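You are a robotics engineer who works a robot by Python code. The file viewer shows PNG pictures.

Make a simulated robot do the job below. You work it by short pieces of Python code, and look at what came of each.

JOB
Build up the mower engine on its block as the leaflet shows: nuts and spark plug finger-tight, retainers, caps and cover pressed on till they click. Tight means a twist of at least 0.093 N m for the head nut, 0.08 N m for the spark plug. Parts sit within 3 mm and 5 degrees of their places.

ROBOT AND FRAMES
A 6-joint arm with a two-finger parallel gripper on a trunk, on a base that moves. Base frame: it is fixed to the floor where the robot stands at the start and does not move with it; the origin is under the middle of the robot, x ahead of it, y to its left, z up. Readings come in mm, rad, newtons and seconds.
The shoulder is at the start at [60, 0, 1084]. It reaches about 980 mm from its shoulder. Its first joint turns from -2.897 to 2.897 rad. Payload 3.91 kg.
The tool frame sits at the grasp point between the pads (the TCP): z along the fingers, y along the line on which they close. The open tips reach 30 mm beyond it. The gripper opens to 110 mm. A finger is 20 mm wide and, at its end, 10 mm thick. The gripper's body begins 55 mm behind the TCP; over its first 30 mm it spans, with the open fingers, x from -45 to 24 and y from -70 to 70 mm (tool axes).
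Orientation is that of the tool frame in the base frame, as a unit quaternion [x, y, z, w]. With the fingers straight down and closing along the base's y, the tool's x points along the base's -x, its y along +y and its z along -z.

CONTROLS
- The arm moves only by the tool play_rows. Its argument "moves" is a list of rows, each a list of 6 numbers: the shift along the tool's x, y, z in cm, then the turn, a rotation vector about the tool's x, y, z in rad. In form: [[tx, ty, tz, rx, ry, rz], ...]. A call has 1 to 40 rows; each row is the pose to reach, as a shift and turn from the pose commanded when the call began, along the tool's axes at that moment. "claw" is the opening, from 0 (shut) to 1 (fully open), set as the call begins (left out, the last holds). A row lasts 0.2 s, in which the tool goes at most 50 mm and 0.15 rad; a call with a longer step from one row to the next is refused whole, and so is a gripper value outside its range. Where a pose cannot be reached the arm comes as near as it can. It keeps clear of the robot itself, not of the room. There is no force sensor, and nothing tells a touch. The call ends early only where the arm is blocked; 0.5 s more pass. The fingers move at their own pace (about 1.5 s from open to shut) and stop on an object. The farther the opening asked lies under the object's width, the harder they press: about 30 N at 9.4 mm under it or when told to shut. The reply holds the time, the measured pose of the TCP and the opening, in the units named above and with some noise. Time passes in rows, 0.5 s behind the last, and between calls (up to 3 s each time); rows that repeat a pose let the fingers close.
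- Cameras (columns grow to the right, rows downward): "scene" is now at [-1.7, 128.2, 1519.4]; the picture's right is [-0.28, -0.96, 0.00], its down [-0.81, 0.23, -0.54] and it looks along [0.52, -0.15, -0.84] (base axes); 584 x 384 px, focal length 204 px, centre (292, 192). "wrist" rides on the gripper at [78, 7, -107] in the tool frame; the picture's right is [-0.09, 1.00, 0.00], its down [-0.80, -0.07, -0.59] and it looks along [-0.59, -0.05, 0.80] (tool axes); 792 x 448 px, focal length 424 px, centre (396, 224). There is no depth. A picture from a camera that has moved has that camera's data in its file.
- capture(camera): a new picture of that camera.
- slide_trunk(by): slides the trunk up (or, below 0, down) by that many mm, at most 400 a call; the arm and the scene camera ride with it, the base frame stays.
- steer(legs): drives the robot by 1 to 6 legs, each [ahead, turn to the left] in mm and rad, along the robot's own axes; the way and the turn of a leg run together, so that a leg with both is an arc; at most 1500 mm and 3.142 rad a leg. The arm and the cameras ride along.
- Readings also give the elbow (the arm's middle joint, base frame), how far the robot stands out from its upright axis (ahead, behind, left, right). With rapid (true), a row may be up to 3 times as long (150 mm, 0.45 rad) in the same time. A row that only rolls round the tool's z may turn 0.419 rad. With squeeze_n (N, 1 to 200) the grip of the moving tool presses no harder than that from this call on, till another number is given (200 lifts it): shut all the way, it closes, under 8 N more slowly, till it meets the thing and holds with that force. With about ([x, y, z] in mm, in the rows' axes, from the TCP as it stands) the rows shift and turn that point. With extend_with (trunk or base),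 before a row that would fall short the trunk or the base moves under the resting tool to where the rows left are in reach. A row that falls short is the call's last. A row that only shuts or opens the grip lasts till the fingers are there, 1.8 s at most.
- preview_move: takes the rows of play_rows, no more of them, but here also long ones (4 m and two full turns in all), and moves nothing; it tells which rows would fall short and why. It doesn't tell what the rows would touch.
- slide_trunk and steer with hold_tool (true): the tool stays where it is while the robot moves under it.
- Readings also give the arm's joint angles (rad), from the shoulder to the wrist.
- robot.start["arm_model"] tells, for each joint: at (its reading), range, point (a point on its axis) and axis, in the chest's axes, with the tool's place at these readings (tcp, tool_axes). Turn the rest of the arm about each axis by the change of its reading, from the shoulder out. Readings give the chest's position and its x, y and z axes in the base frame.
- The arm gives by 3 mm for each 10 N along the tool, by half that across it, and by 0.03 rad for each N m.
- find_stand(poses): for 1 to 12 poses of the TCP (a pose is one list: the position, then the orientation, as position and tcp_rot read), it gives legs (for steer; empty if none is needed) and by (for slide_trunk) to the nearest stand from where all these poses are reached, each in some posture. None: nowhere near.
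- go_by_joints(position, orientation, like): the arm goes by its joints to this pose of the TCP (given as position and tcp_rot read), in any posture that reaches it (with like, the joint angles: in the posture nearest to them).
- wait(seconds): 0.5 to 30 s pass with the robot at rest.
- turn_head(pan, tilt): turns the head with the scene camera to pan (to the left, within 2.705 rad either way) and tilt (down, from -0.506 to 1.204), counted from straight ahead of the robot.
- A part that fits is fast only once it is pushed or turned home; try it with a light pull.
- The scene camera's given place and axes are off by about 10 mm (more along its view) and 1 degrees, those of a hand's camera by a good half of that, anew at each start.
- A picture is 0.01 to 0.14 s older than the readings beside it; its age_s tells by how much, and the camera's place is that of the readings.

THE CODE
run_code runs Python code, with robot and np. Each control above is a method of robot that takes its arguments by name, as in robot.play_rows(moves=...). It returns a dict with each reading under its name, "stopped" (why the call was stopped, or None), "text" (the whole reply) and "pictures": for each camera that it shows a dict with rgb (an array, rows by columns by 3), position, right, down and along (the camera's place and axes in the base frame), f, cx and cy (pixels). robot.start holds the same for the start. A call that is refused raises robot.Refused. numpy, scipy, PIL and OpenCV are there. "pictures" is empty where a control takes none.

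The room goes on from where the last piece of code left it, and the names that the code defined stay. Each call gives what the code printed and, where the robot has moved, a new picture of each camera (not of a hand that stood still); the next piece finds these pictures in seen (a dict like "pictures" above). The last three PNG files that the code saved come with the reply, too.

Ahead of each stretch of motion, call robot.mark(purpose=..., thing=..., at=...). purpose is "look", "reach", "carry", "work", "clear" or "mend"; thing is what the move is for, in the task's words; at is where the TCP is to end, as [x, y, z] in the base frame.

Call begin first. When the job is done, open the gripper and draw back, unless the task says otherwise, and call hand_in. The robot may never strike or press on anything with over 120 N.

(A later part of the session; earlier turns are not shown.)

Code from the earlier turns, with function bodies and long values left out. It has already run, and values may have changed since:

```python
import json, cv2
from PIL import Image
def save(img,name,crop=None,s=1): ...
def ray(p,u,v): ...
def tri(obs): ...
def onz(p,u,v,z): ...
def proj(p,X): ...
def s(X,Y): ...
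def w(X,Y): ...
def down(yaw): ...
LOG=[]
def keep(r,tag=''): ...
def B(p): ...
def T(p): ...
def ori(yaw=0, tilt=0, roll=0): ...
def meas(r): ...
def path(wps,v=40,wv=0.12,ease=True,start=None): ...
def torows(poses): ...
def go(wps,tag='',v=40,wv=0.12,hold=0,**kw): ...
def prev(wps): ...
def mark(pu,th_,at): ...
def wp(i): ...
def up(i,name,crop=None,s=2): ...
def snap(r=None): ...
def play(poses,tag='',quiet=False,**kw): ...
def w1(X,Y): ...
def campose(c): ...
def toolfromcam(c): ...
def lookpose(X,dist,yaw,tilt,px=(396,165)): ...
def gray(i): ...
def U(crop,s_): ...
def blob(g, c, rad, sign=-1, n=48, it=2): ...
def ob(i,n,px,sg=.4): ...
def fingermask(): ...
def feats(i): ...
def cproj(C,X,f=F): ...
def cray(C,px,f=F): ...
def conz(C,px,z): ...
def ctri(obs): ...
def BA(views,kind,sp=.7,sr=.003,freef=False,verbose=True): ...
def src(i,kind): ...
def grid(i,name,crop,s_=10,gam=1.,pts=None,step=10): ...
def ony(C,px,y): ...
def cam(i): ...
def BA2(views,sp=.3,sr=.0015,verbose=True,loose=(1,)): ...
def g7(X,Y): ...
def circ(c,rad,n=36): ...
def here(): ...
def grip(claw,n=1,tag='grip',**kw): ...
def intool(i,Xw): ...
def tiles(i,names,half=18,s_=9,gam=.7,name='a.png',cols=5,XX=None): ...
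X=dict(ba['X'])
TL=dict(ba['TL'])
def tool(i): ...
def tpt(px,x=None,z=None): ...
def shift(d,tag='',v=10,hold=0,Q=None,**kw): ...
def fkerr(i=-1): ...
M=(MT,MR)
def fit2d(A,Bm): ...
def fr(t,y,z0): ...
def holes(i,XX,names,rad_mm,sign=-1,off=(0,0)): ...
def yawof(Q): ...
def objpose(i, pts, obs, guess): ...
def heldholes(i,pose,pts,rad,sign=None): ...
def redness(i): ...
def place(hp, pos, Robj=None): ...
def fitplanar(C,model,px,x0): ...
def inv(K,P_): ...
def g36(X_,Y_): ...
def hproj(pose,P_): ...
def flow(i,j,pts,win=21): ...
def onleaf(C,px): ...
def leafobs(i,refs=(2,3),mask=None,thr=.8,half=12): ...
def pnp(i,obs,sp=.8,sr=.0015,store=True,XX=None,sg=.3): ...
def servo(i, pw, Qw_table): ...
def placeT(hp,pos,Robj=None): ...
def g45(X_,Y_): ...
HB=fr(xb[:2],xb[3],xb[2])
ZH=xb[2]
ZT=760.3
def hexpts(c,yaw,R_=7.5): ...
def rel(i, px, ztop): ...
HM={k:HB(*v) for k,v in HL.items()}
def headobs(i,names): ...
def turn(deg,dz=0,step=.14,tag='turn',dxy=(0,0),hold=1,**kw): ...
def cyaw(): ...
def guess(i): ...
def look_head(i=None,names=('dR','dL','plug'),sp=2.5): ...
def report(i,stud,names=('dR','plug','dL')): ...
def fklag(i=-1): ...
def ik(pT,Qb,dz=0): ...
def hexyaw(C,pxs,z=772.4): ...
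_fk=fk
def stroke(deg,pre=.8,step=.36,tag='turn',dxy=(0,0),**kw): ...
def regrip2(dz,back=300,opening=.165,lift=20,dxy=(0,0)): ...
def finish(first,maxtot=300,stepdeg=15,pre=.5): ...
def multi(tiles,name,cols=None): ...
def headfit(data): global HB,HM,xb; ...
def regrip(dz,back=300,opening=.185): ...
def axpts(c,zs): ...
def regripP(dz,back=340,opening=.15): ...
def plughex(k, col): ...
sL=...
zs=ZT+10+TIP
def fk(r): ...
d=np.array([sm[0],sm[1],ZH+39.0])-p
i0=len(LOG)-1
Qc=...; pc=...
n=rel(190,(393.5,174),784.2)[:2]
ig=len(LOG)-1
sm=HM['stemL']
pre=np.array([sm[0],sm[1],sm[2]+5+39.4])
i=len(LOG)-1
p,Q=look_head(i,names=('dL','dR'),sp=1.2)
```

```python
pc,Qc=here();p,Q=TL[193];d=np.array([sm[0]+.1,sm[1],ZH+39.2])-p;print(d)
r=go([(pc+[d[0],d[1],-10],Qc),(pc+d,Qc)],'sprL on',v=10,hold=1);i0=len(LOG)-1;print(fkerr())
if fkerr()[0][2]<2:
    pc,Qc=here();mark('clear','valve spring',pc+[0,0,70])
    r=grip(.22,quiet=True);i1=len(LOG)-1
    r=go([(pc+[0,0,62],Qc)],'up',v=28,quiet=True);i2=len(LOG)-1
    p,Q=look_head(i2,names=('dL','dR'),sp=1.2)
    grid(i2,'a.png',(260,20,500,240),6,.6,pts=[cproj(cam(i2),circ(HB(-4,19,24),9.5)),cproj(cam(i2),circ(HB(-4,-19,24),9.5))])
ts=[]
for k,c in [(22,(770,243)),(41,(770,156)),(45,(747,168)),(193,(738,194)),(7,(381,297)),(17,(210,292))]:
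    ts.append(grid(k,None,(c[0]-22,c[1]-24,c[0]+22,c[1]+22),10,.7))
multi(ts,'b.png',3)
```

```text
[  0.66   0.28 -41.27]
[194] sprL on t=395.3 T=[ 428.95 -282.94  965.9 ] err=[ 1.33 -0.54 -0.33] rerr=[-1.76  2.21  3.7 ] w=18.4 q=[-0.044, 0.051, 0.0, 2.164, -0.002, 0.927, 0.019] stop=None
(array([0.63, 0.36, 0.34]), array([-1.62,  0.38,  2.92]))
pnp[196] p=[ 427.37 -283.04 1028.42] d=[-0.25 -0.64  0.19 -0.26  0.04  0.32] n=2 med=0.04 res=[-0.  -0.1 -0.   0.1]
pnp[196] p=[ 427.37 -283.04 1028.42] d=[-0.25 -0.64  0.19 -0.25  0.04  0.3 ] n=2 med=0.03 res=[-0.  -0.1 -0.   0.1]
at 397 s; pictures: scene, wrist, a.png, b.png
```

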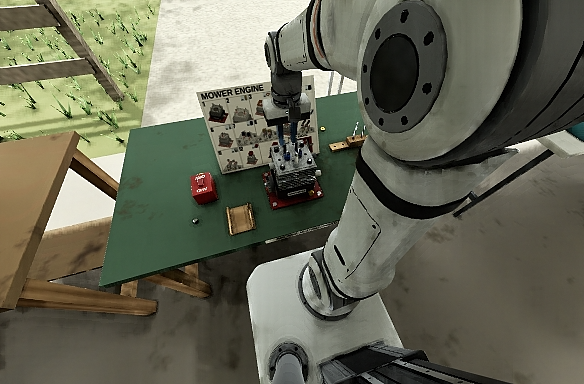

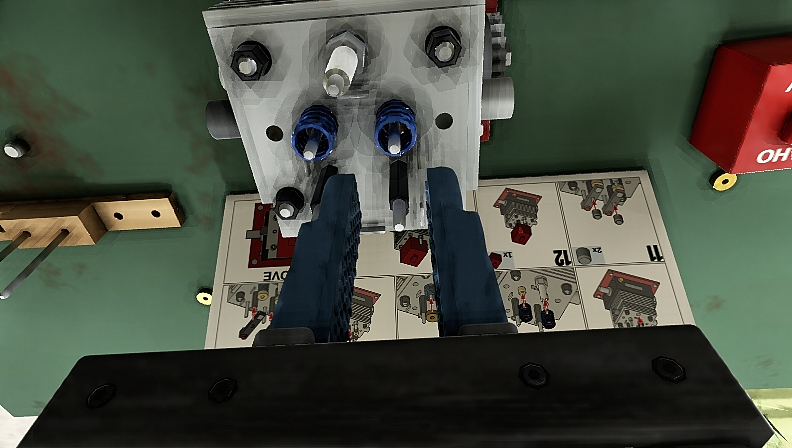

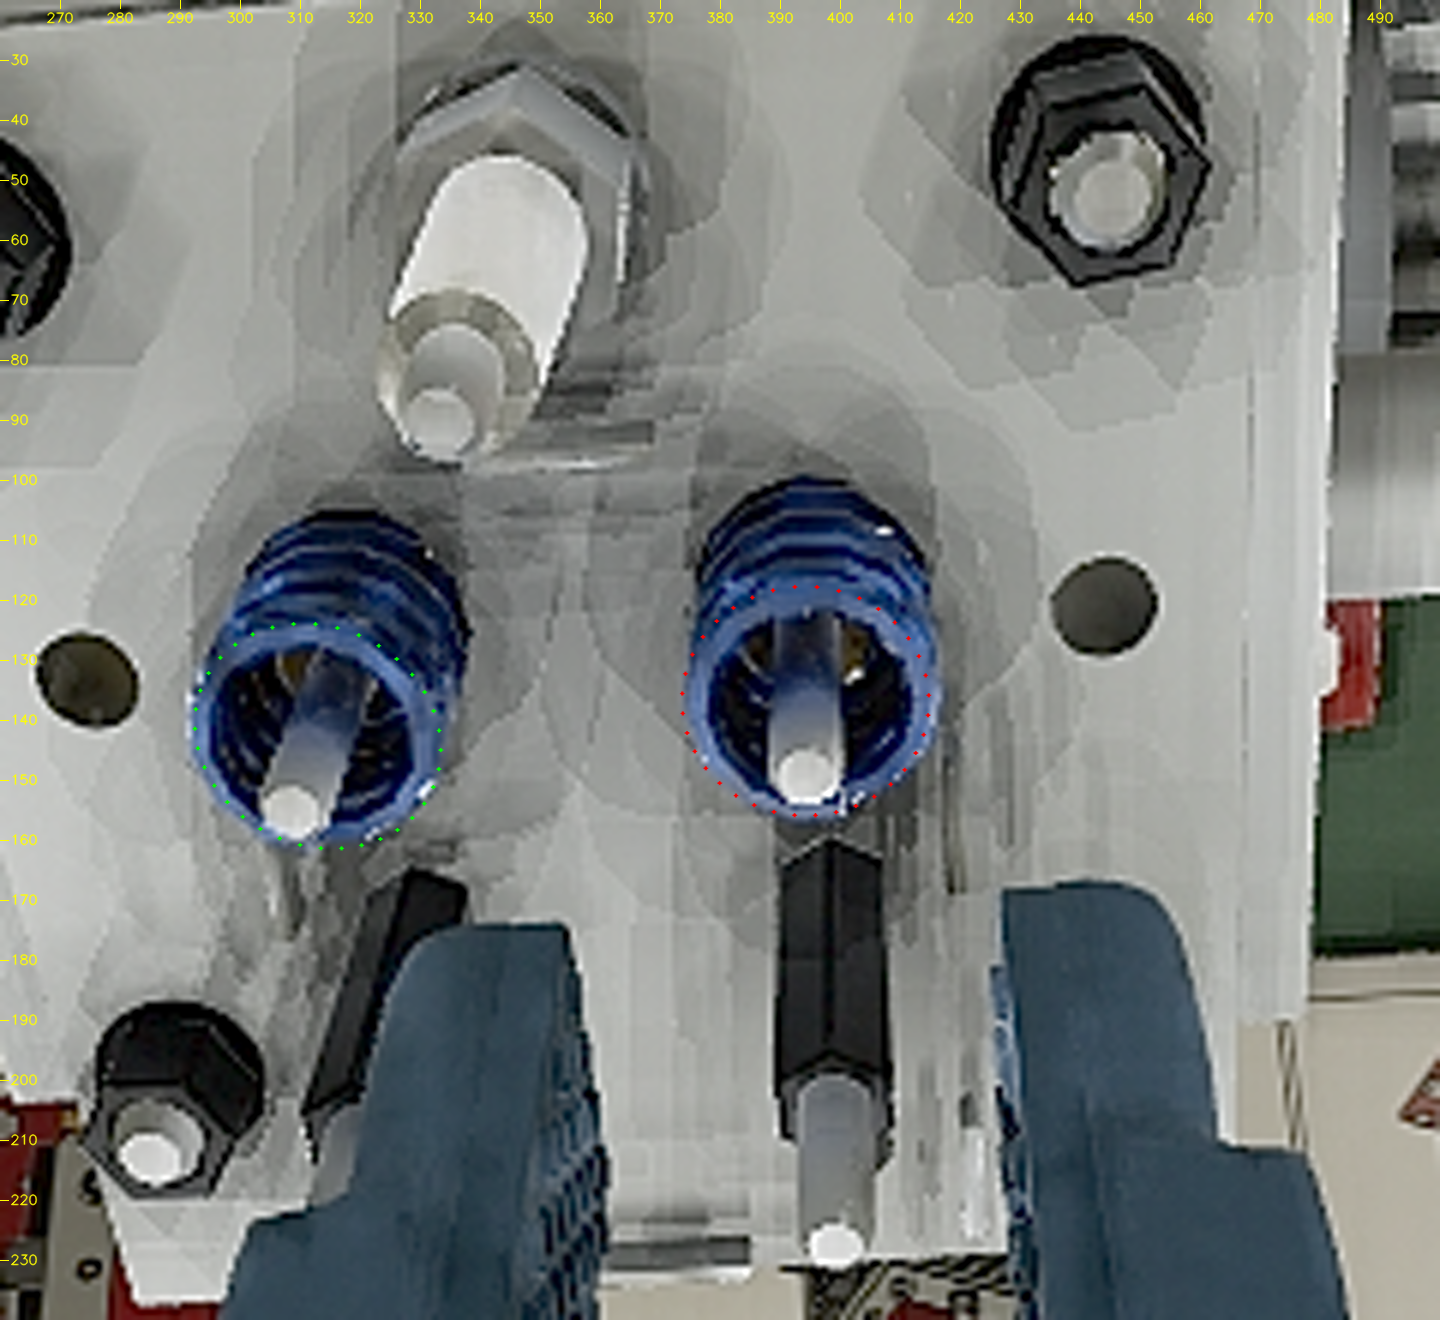

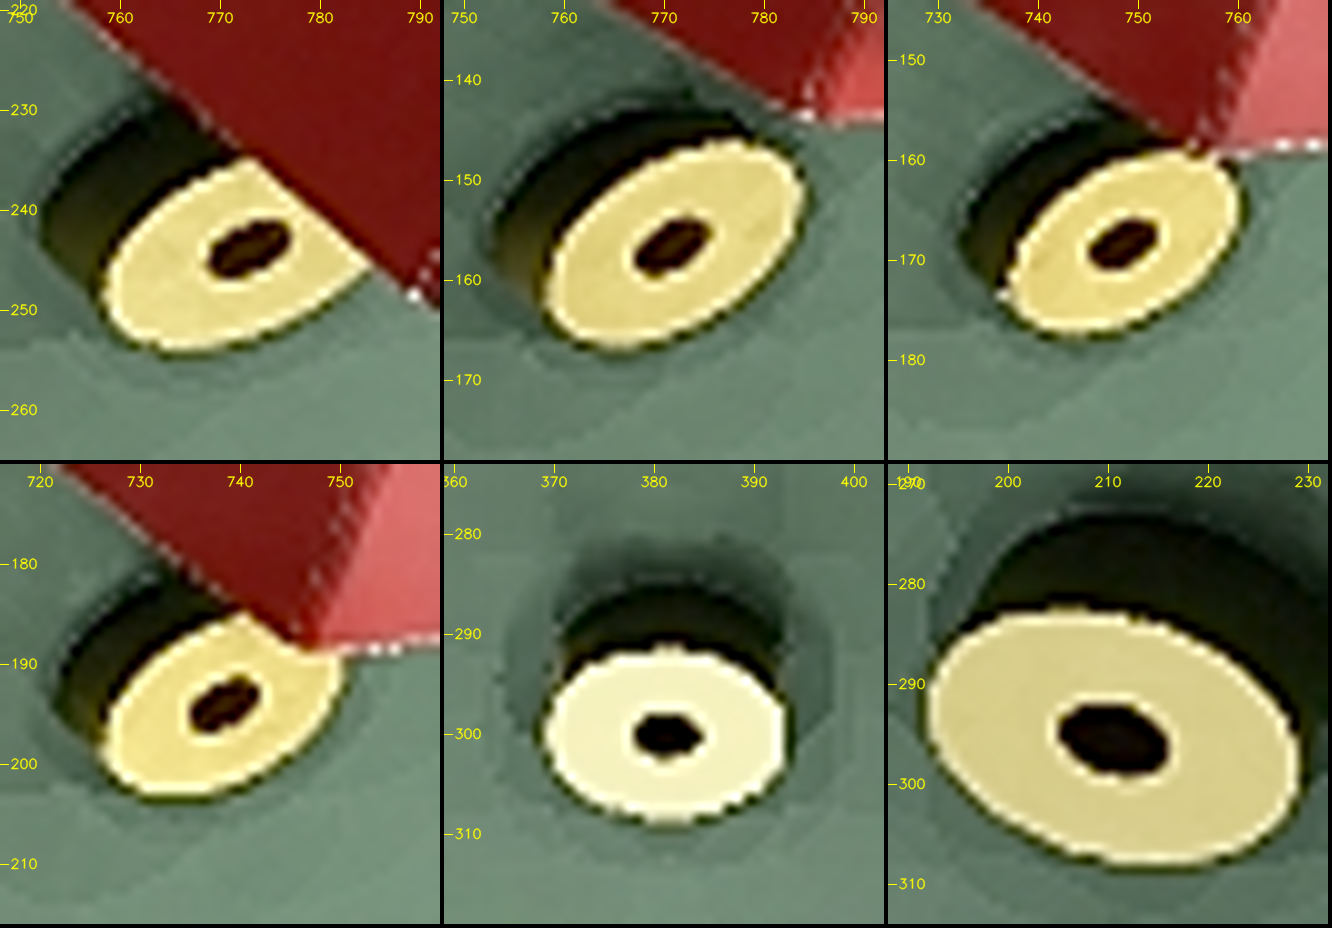

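```python
import inspect
obs=[(cam(22),(773,243.9)),(cam(41),(770.7,156.6)),(cam(45),(748.4,168.3)),(cam(193),(738.4,194.1)),(cam(196),(723,182))]
print(ctri(obs))
for i,px in [(22,(773,243.9)),(41,(770.7,156.6)),(45,(748.4,168.3)),(193,(738.4,194.1)),(196,(723,182))]:
    print(i,conz(cam(i),px,765.8))
print(X.keys())
print(here())
```

```text
(array([582.33,  29.3 , 769.9 ]), [[0.5, 0.3], [-0.8, -0.2], [-0.2, 0.2], [-1.0, 0.0], [1.5, -0.2]])
22 [585.65  33.13 765.8 ]
41 [585.14  33.97 765.8 ]
45 [584.74  33.03 765.8 ]
193 [585.25  33.92 765.8 ]
196 [585.14  31.35 765.8 ]
dict_keys(['dL', 'dR', 'pL', 'pR', 'sFL', 'sFR', 'sBL', 'sBR', 'cBL', 'cBR', 'cFR', 'bFL', 'bBR', 'dw1', 'dw2', 'rk1', 'rk2', 'plugtop', 'rod2', 'rod1', 'ret1', 'cap1', 'rk3', 'rk4', 'gFR', 'gFL', 'gdR', 'gdL', 'gBR', 'gBL', 'gpR', 'gpL', 'bFR'])
(array([ 427.61, -282.4 , 1028.23]), Rotation.from_matrix(array([[-0.97, -0.22,  0.  ],
                            [-0.22,  0.97,  0.  ],
                            [-0.  ,  0.  , -1.  ]])))
at 397 s; pictures: none, as the robot has not moved
```

```python
print({k:np.round(v,1).tolist() for k,v in X.items()})
print({k:np.round(v,2).tolist() for k,v in HM.items()})
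Image.fromarray(wp(196)['rgb']).resize((1584,896),Image.LANCZOS).save('a.png')
s=robot.capture(camera='scene')['pictures']['scene']
Image.fromarray(s['rgb']).resize((1752,1152),Image.LANCZOS).save('b.png')
```

```text
{'dL': [432.0, -258.4, 895.2], 'dR': [431.1, -346.2, 895.4], 'pL': [485.5, -283.8, 895.4], 'pR': [485.1, -321.7, 895.4], 'sFL': [394.1, -258.1, 941.1], 'sFR': [393.2, -345.7, 941.1], 'sBL': [471.6, -258.8, 941.2], 'sBR': [470.7, -346.5, 941.6], 'cBL': [499.0, -247.4, 896.0], 'cBR': [498.7, -358.7, 895.8], 'cFR': [379.5, -357.4, 894.3], 'bFL': [365.7, -216.6, 774.7], 'bBR': [506.3, -388.8, 772.6], 'dw1': [573.2, -543.2, 788.6], 'dw2': [573.6, -583.1, 787.2], 'rk1': [555.8, -523.3, 773.1], 'rk2': [591.1, -523.4, 773.6], 'plugtop': [571.6, -706.9, 834.8], 'rod2': [572.5, -665.2, 883.6], 'rod1': [576.5, -623.3, 882.1], 'ret1': [705.4, -538.9, 766.2], 'cap1': [494.0, -647.8, 773.7], 'rk3': [554.8, -603.2, 796.5], 'rk4': [554.4, -727.7, 779.4], 'gFR': [305.5, -129.8, 782.8], 'gFL': [306.4, -41.9, 782.9], 'gdR': [343.4, -130.2, 783.1], 'gdL': [344.4, -42.2, 782.8], 'gBR': [383.3, -130.6, 783.2], 'gBL': [384.1, -42.9, 783.5], 'gpR': [397.5, -105.8, 783.2], 'gpL': [397.9, -67.9, 783.3], 'bFR': [363.8, -387.7, 773.0]}
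{'FL': [393.01, -257.61, 927.0], 'FR': [392.82, -345.61, 927.0], 'BL': [471.01, -257.78, 927.0], 'BR': [470.82, -345.78, 927.0], 'dL': [431.01, -257.69, 927.0], 'dR': [430.82, -345.69, 927.0], 'pL': [484.95, -282.81, 927.0], 'pR': [484.87, -320.81, 927.0], 'stemL': [426.95, -282.68, 963.1], 'stemR': [426.87, -320.68, 963.1], 'postL': [455.95, -282.75, 981.8], 'postR': [455.87, -320.75, 981.8], 'plug': [392.91, -301.61, 927.0]}
at 397 s; pictures: a.png, b.png
```

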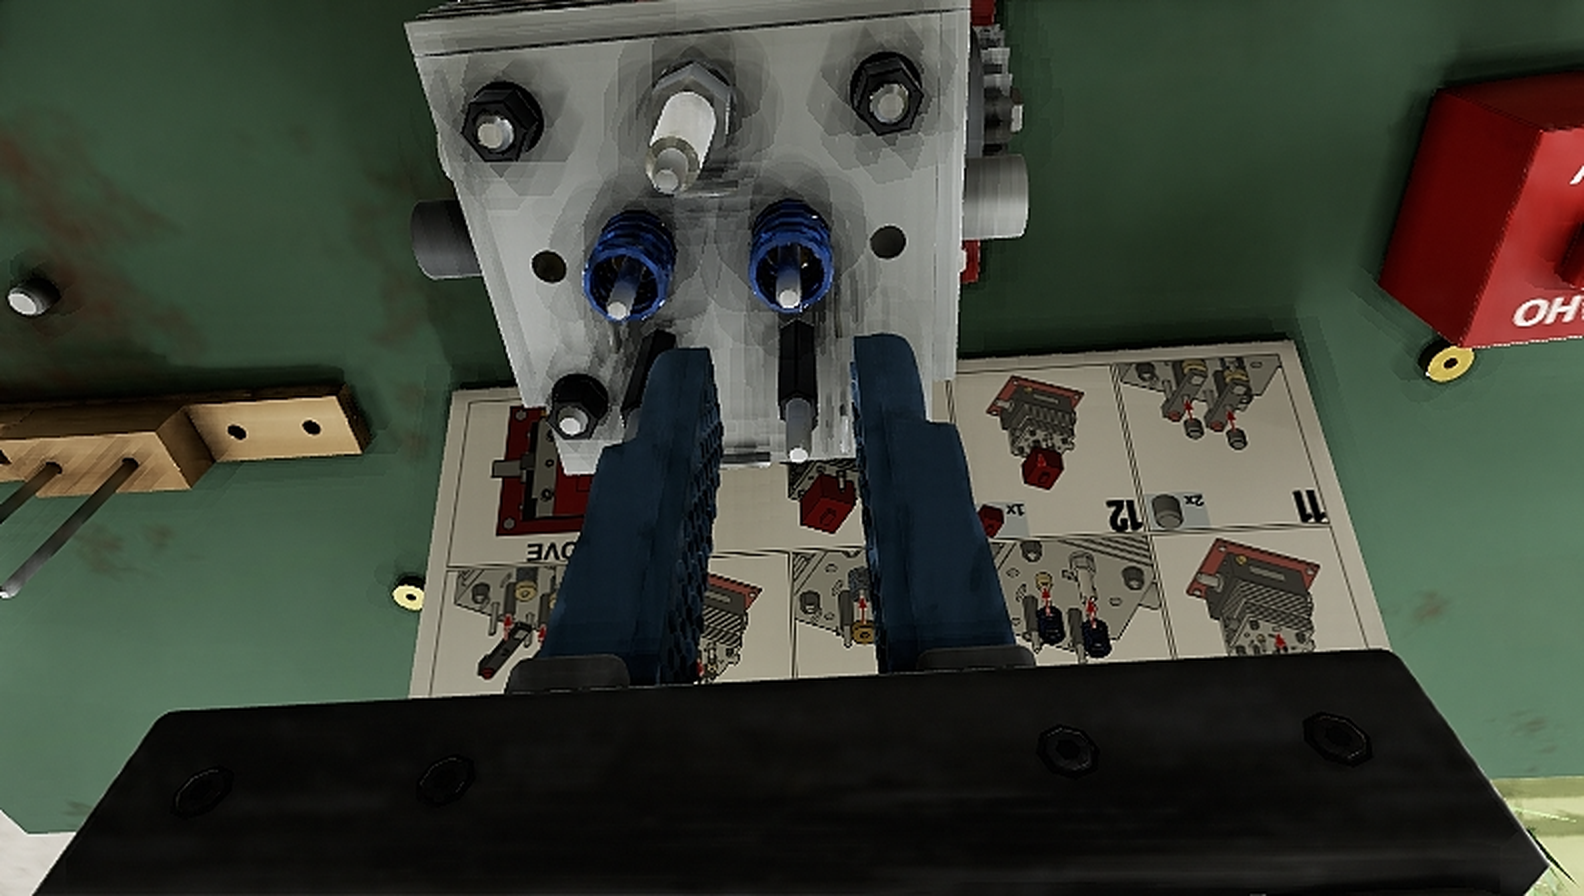

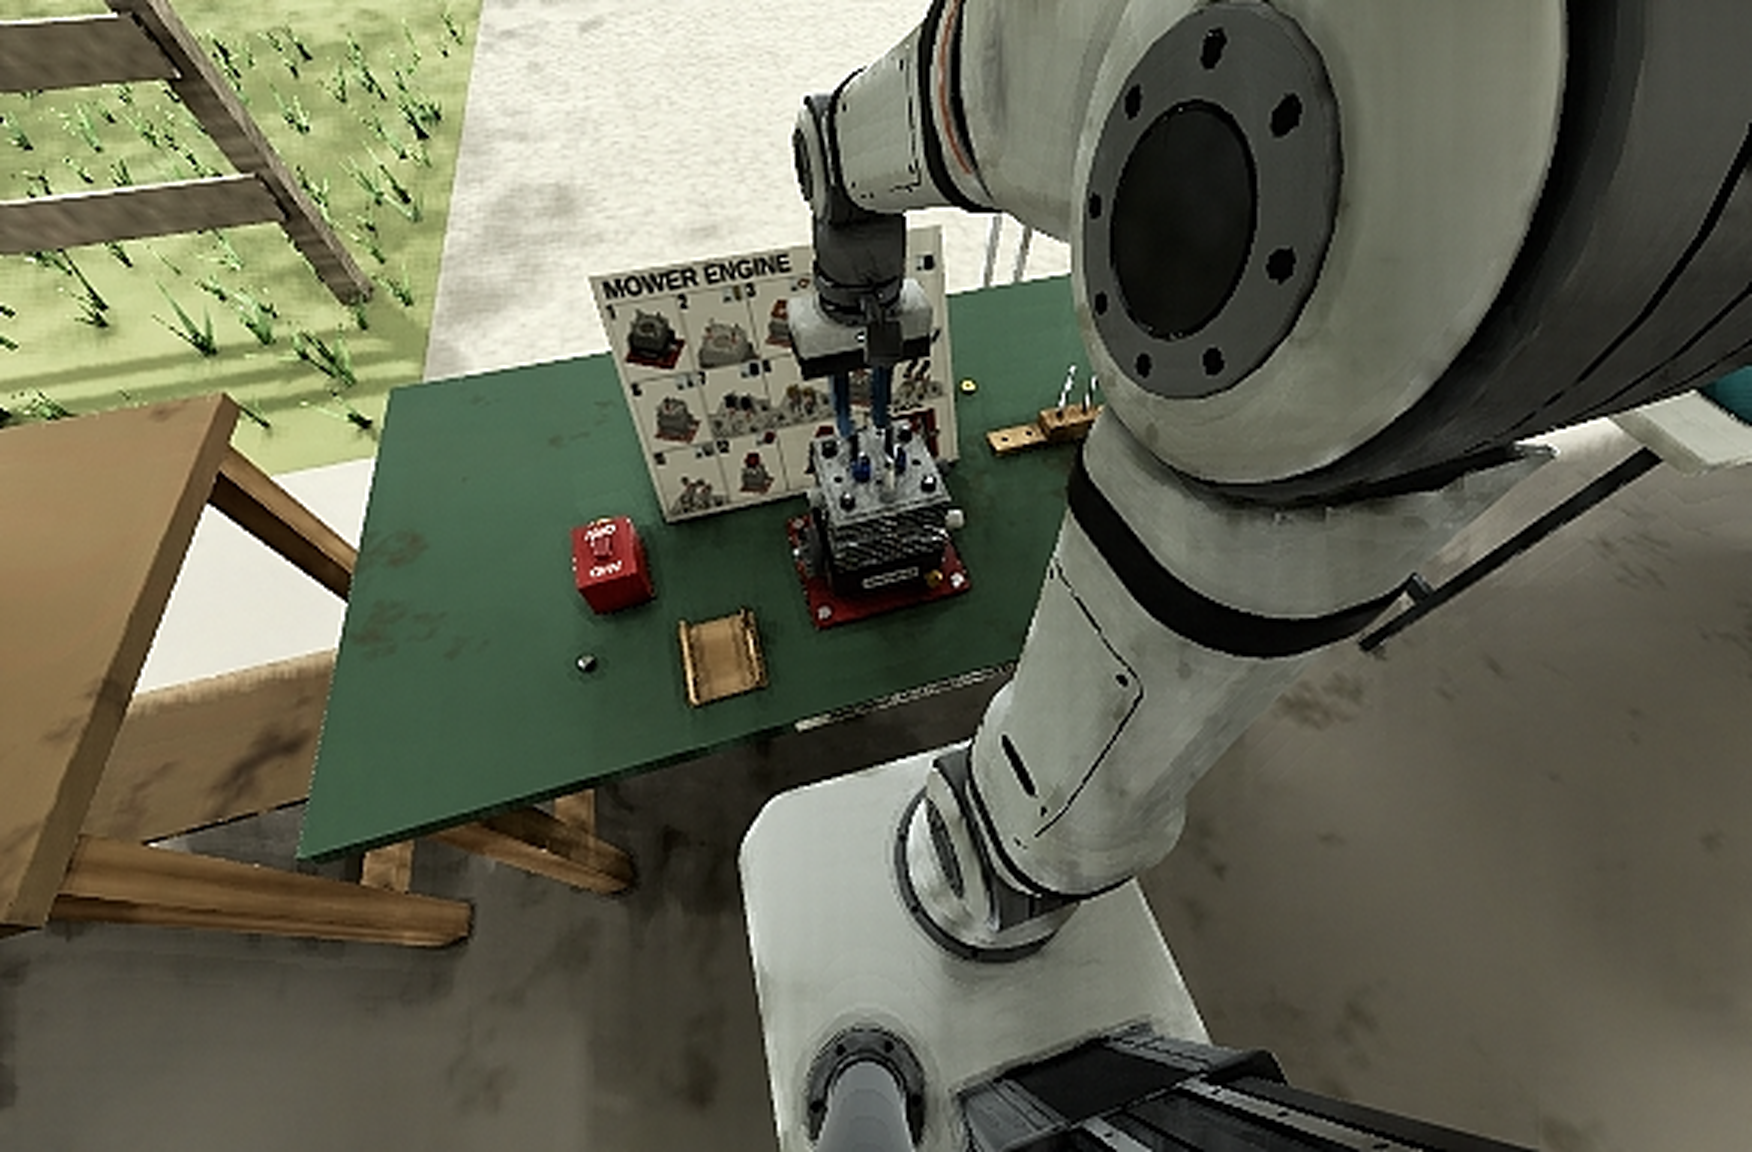

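```python
X['ret2']=np.array([585.1,33.2,765.8])
ts=[]
for n in ['ret1','ret2']:
    L=[]
    for i in range(len(LOG)):
        try:
            C=cam(i);w=wp(i)
            if w is None: continue
        except Exception: continue
        d=(C[1].inv().apply(X[n]-C[0]))
        px=cproj(C,X[n])
        if d[2]>0 and 12<px[0]<780 and 12<px[1]<325: L.append((np.linalg.norm(d),i,px))
    L.sort(key=lambda a:a[0])
    print(n,[(int(a),i,np.round(p).tolist()) for a,i,p in L[:14]])
    for a,i,px in L[:10]:
        t=grid(i,None,(px[0]-24,px[1]-24,px[0]+24,px[1]+24),8,.8);t=cv2.resize(t,(384,384));cv2.putText(t,f'{n} {i}',(60,370),0,.6,(255,0,255),2);ts.append(t)
multi(ts,'a.png',5)
Image.fromarray(wp(3)['rgb']).resize((1584,896),Image.LANCZOS).save('b.png')
Image.fromarray(wp(2)['rgb']).resize((1584,896),Image.LANCZOS).save('c.png')
```

```text
ret1 [(266, 20, [209.0, 296.0]), (269, 17, [210.0, 293.0]), (373, 7, [381.0, 300.0]), (452, 148, [749.0, 179.0]), (452, 147, [747.0, 181.0]), (464, 2, [230.0, 136.0]), (464, 32, [669.0, 321.0]), (466, 15, [51.0, 274.0]), (466, 14, [52.0, 274.0]), (467, 33, [665.0, 317.0]), (469, 13, [57.0, 269.0]), (481, 12, [72.0, 256.0]), (483, 149, [715.0, 154.0]), (487, 16, [77.0, 248.0])]
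ret2 [(453, 23, [777.0, 241.0]), (453, 22, [773.0, 243.0]), (465, 21, [757.0, 229.0]), (470, 95, [83.0, 230.0]), (470, 83, [82.0, 230.0]), (470, 84, [83.0, 229.0]), (470, 91, [83.0, 229.0]), (470, 96, [85.0, 229.0]), (470, 87, [85.0, 230.0]), (471, 88, [85.0, 229.0]), (471, 92, [85.0, 229.0]), (493, 24, [725.0, 197.0]), (494, 195, [768.0, 218.0]), (494, 194, [768.0, 218.0])]
at 397 s; pictures: a.png, b.png, c.png
```

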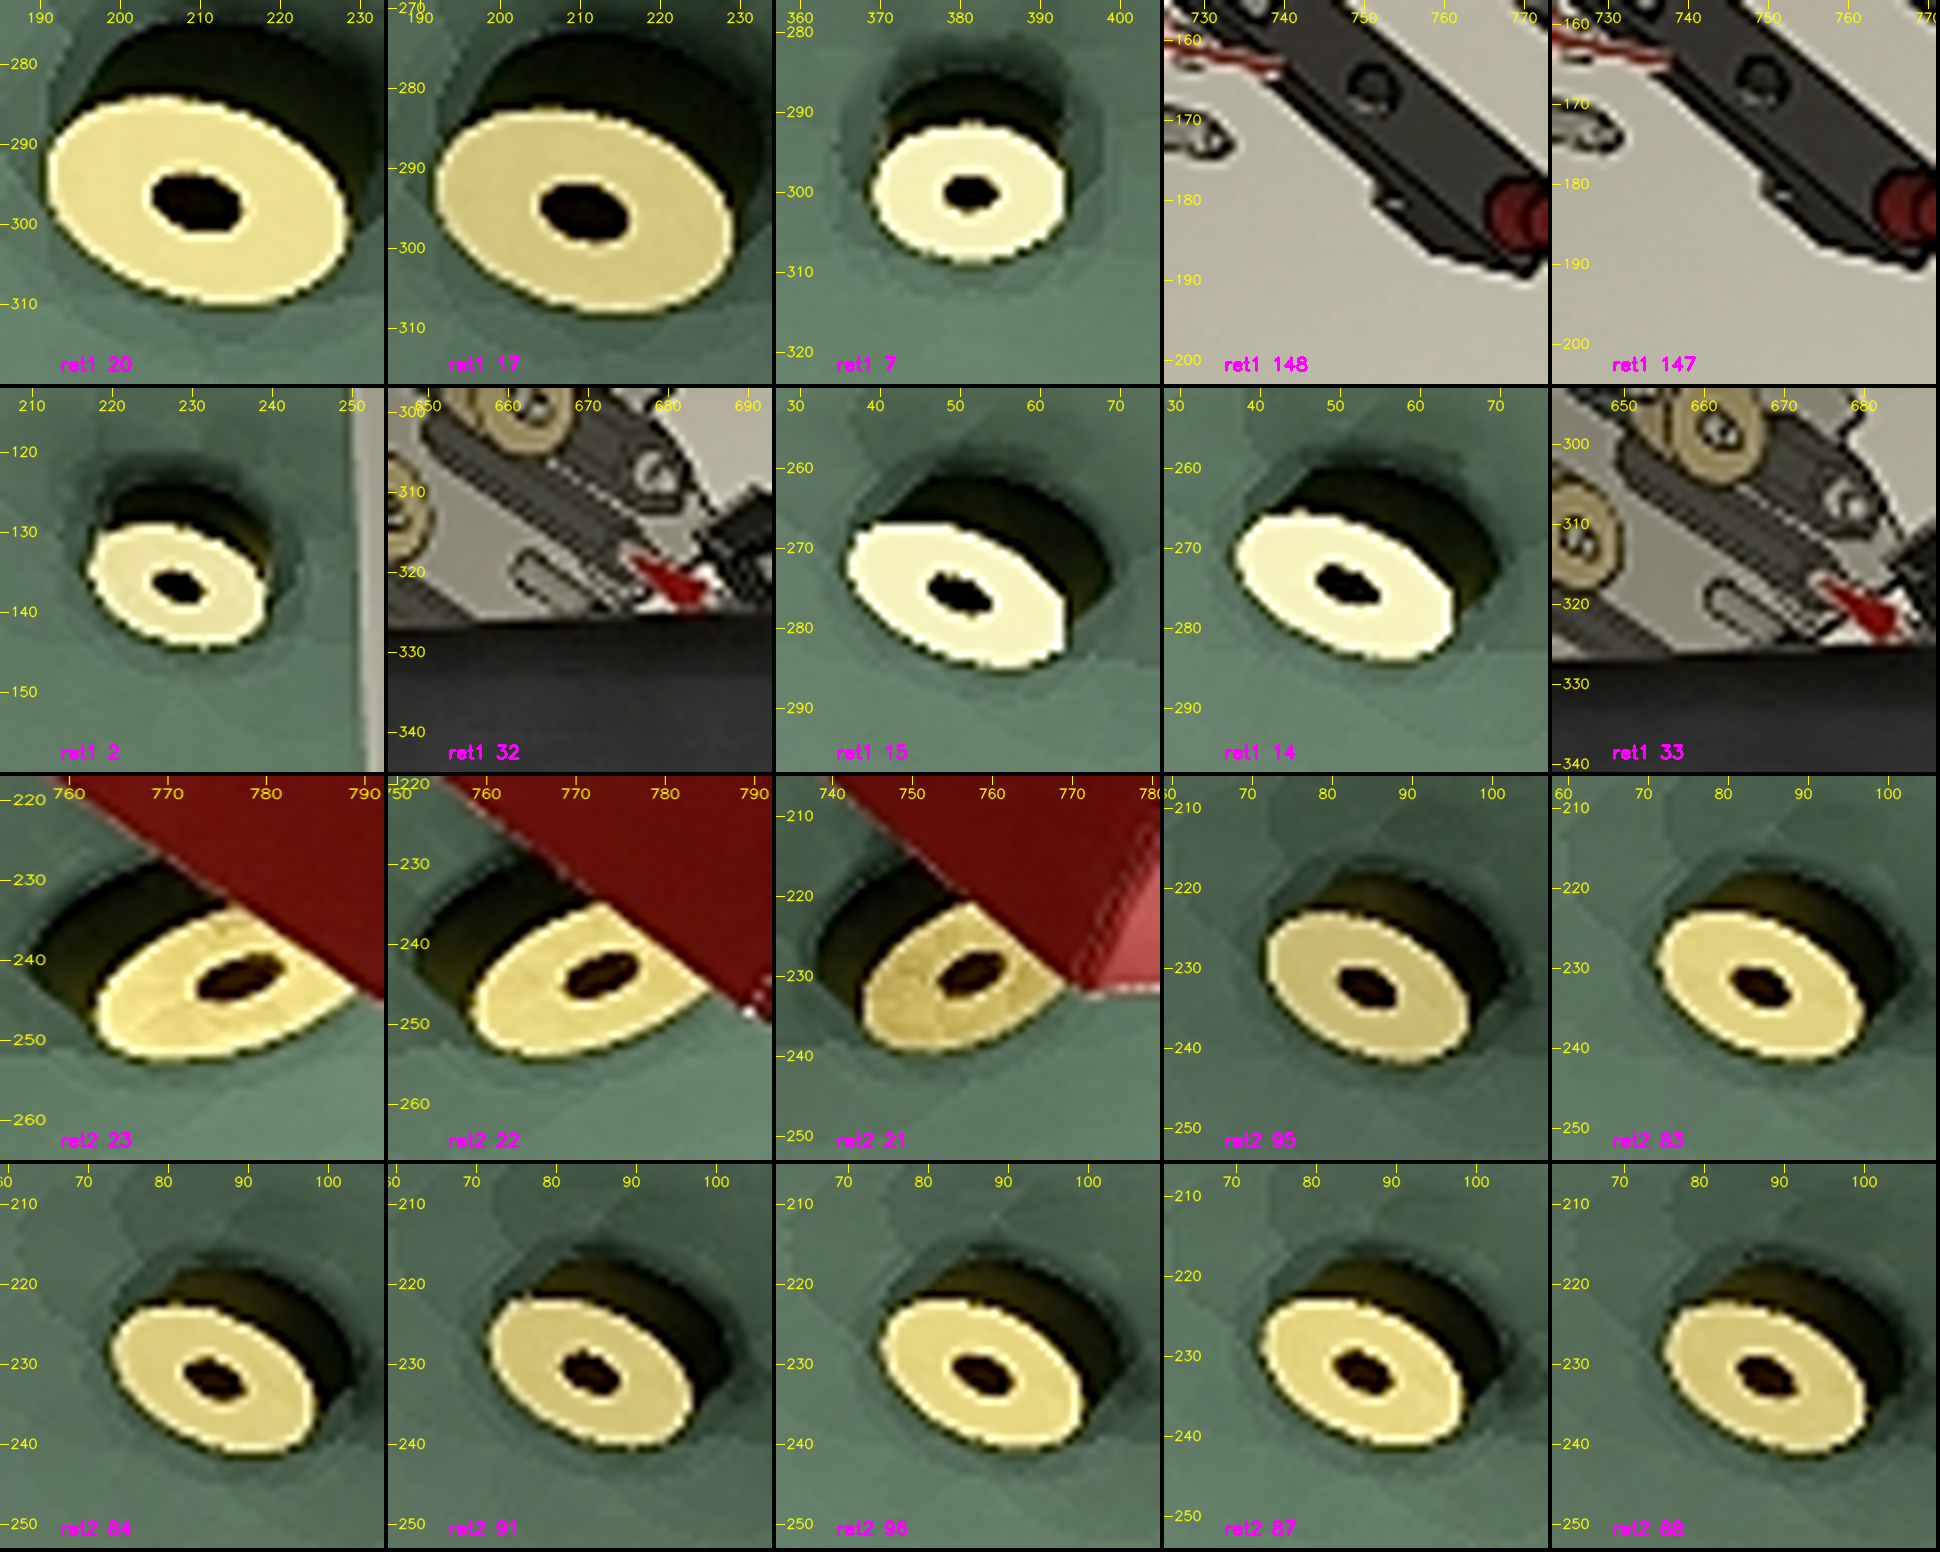

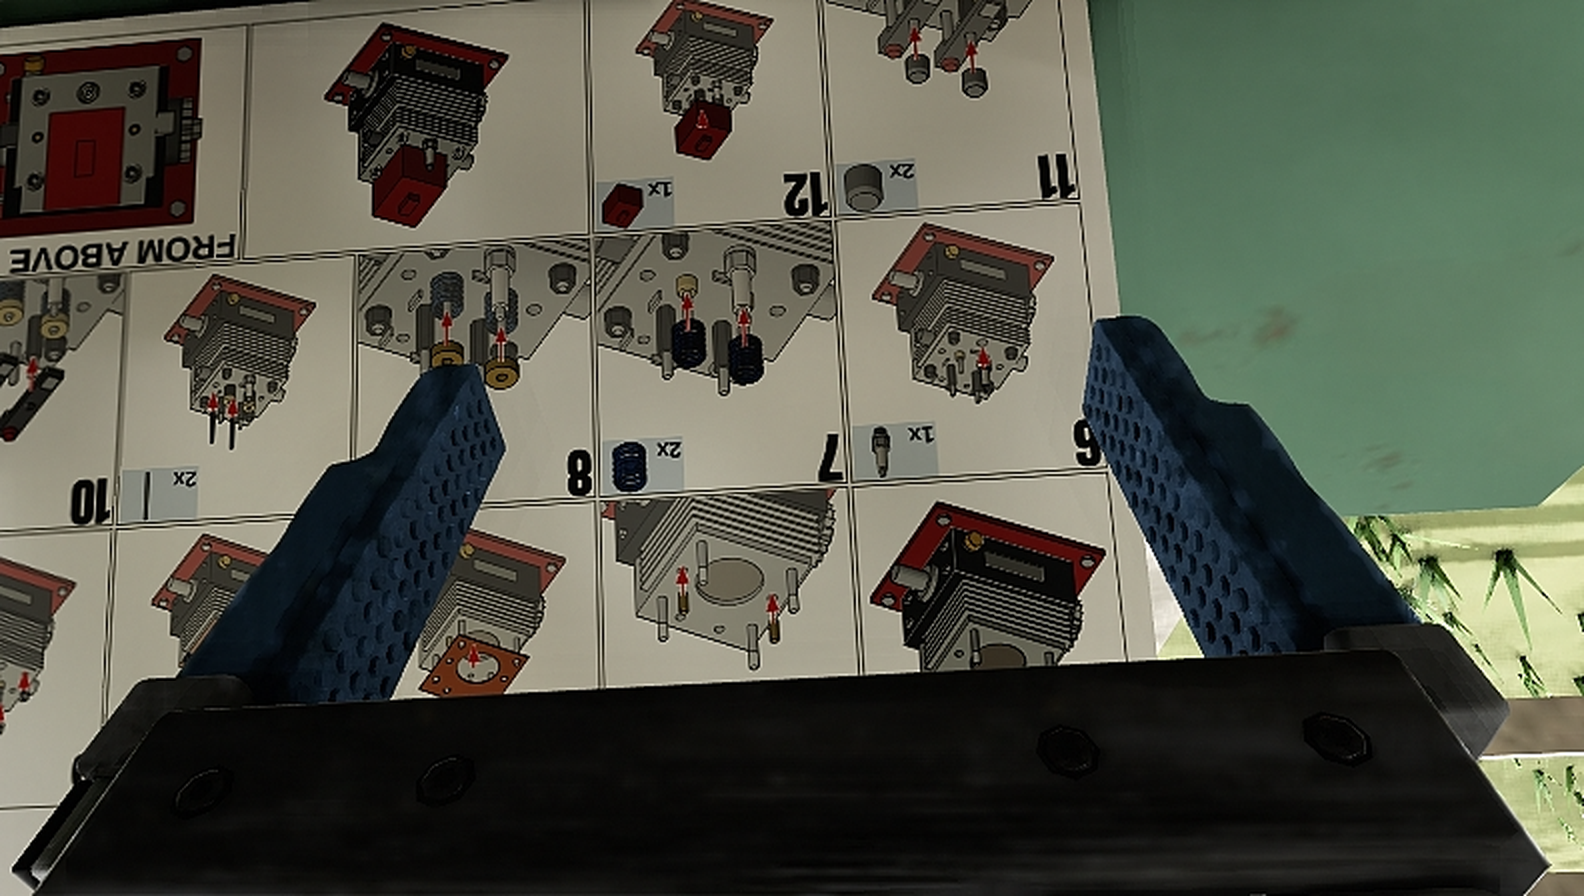

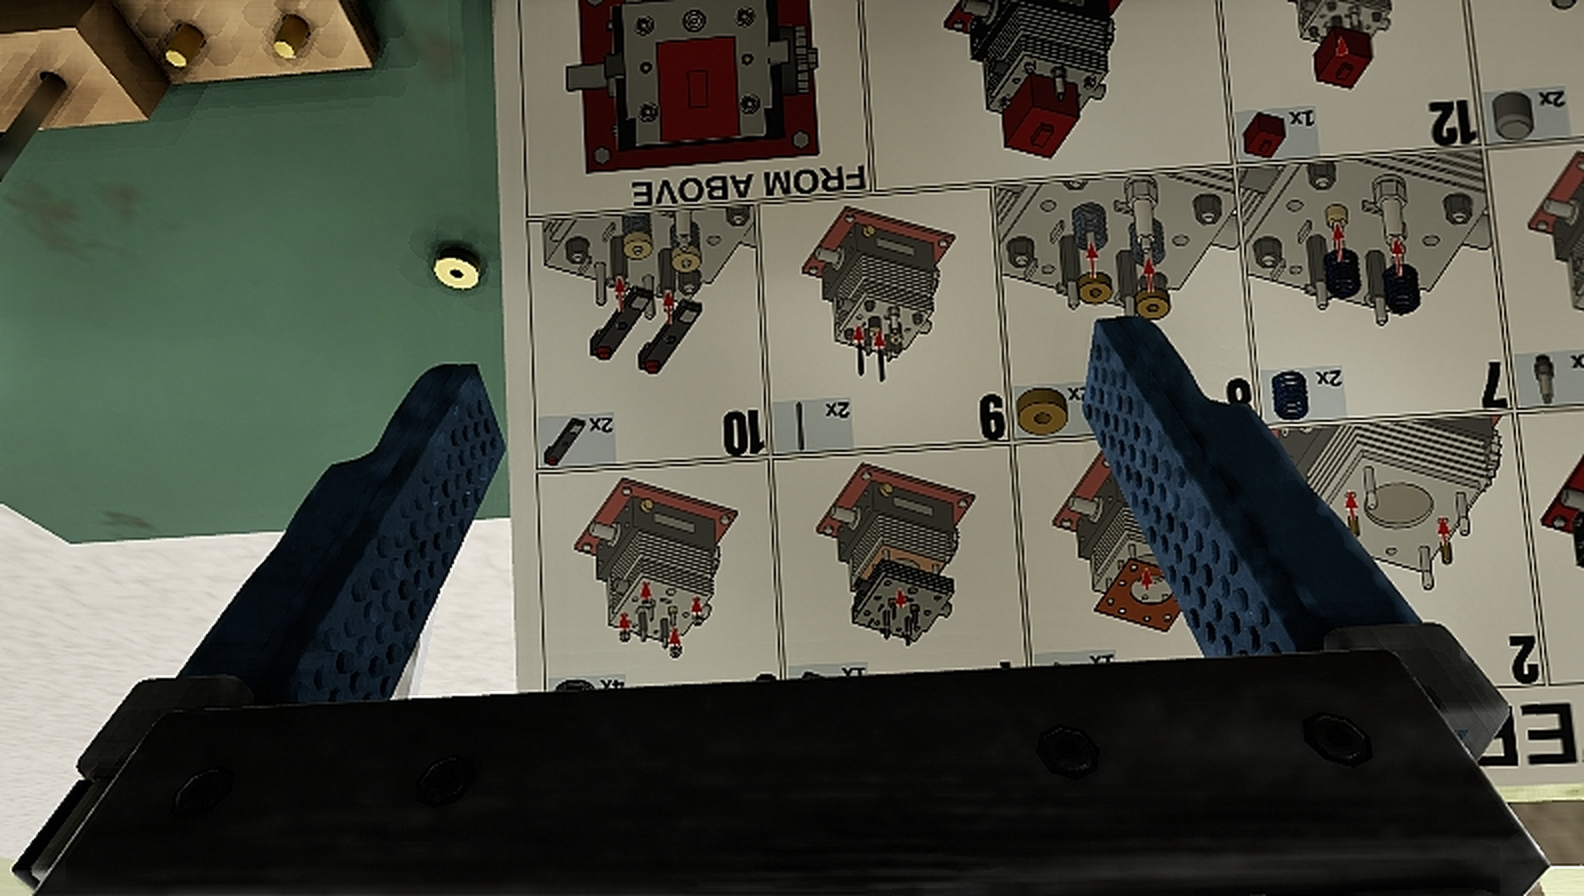

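```python
ts=[]
for n,i,px in [('ret1',20,(209.6,297.3)),('ret1',17,(210.5,295.5)),('ret2',95,(84.3,232.4)),('ret2',22,(773,243.9))]:
    zt=ZT+8
    c=conz(cam(i),px,zt);print(n,i,c)
    ts.append(grid(i,None,(px[0]-30,px[1]-30,px[0]+30,px[1]+22),14,.6,pts=[cproj(cam(i),circ(c,10)),cproj(cam(i),circ(c-[0,0,8],10)),cproj(cam(i),circ(c,2.8,16))]))
multi(ts,'a.png',2)
ts=[grid(i,None,(0,0,792,448),1.25,.8,step=50) for i in (190,95,41,22)]
multi(ts,'b.png',2)
```

```text
ret1 20 [ 703.83 -539.34  768.3 ]
ret1 17 [ 704.15 -538.88  768.3 ]
ret2 95 [582.76  31.58 768.3 ]
ret2 22 [583.4   30.45 768.3 ]
at 397 s; pictures: a.png, b.png
```

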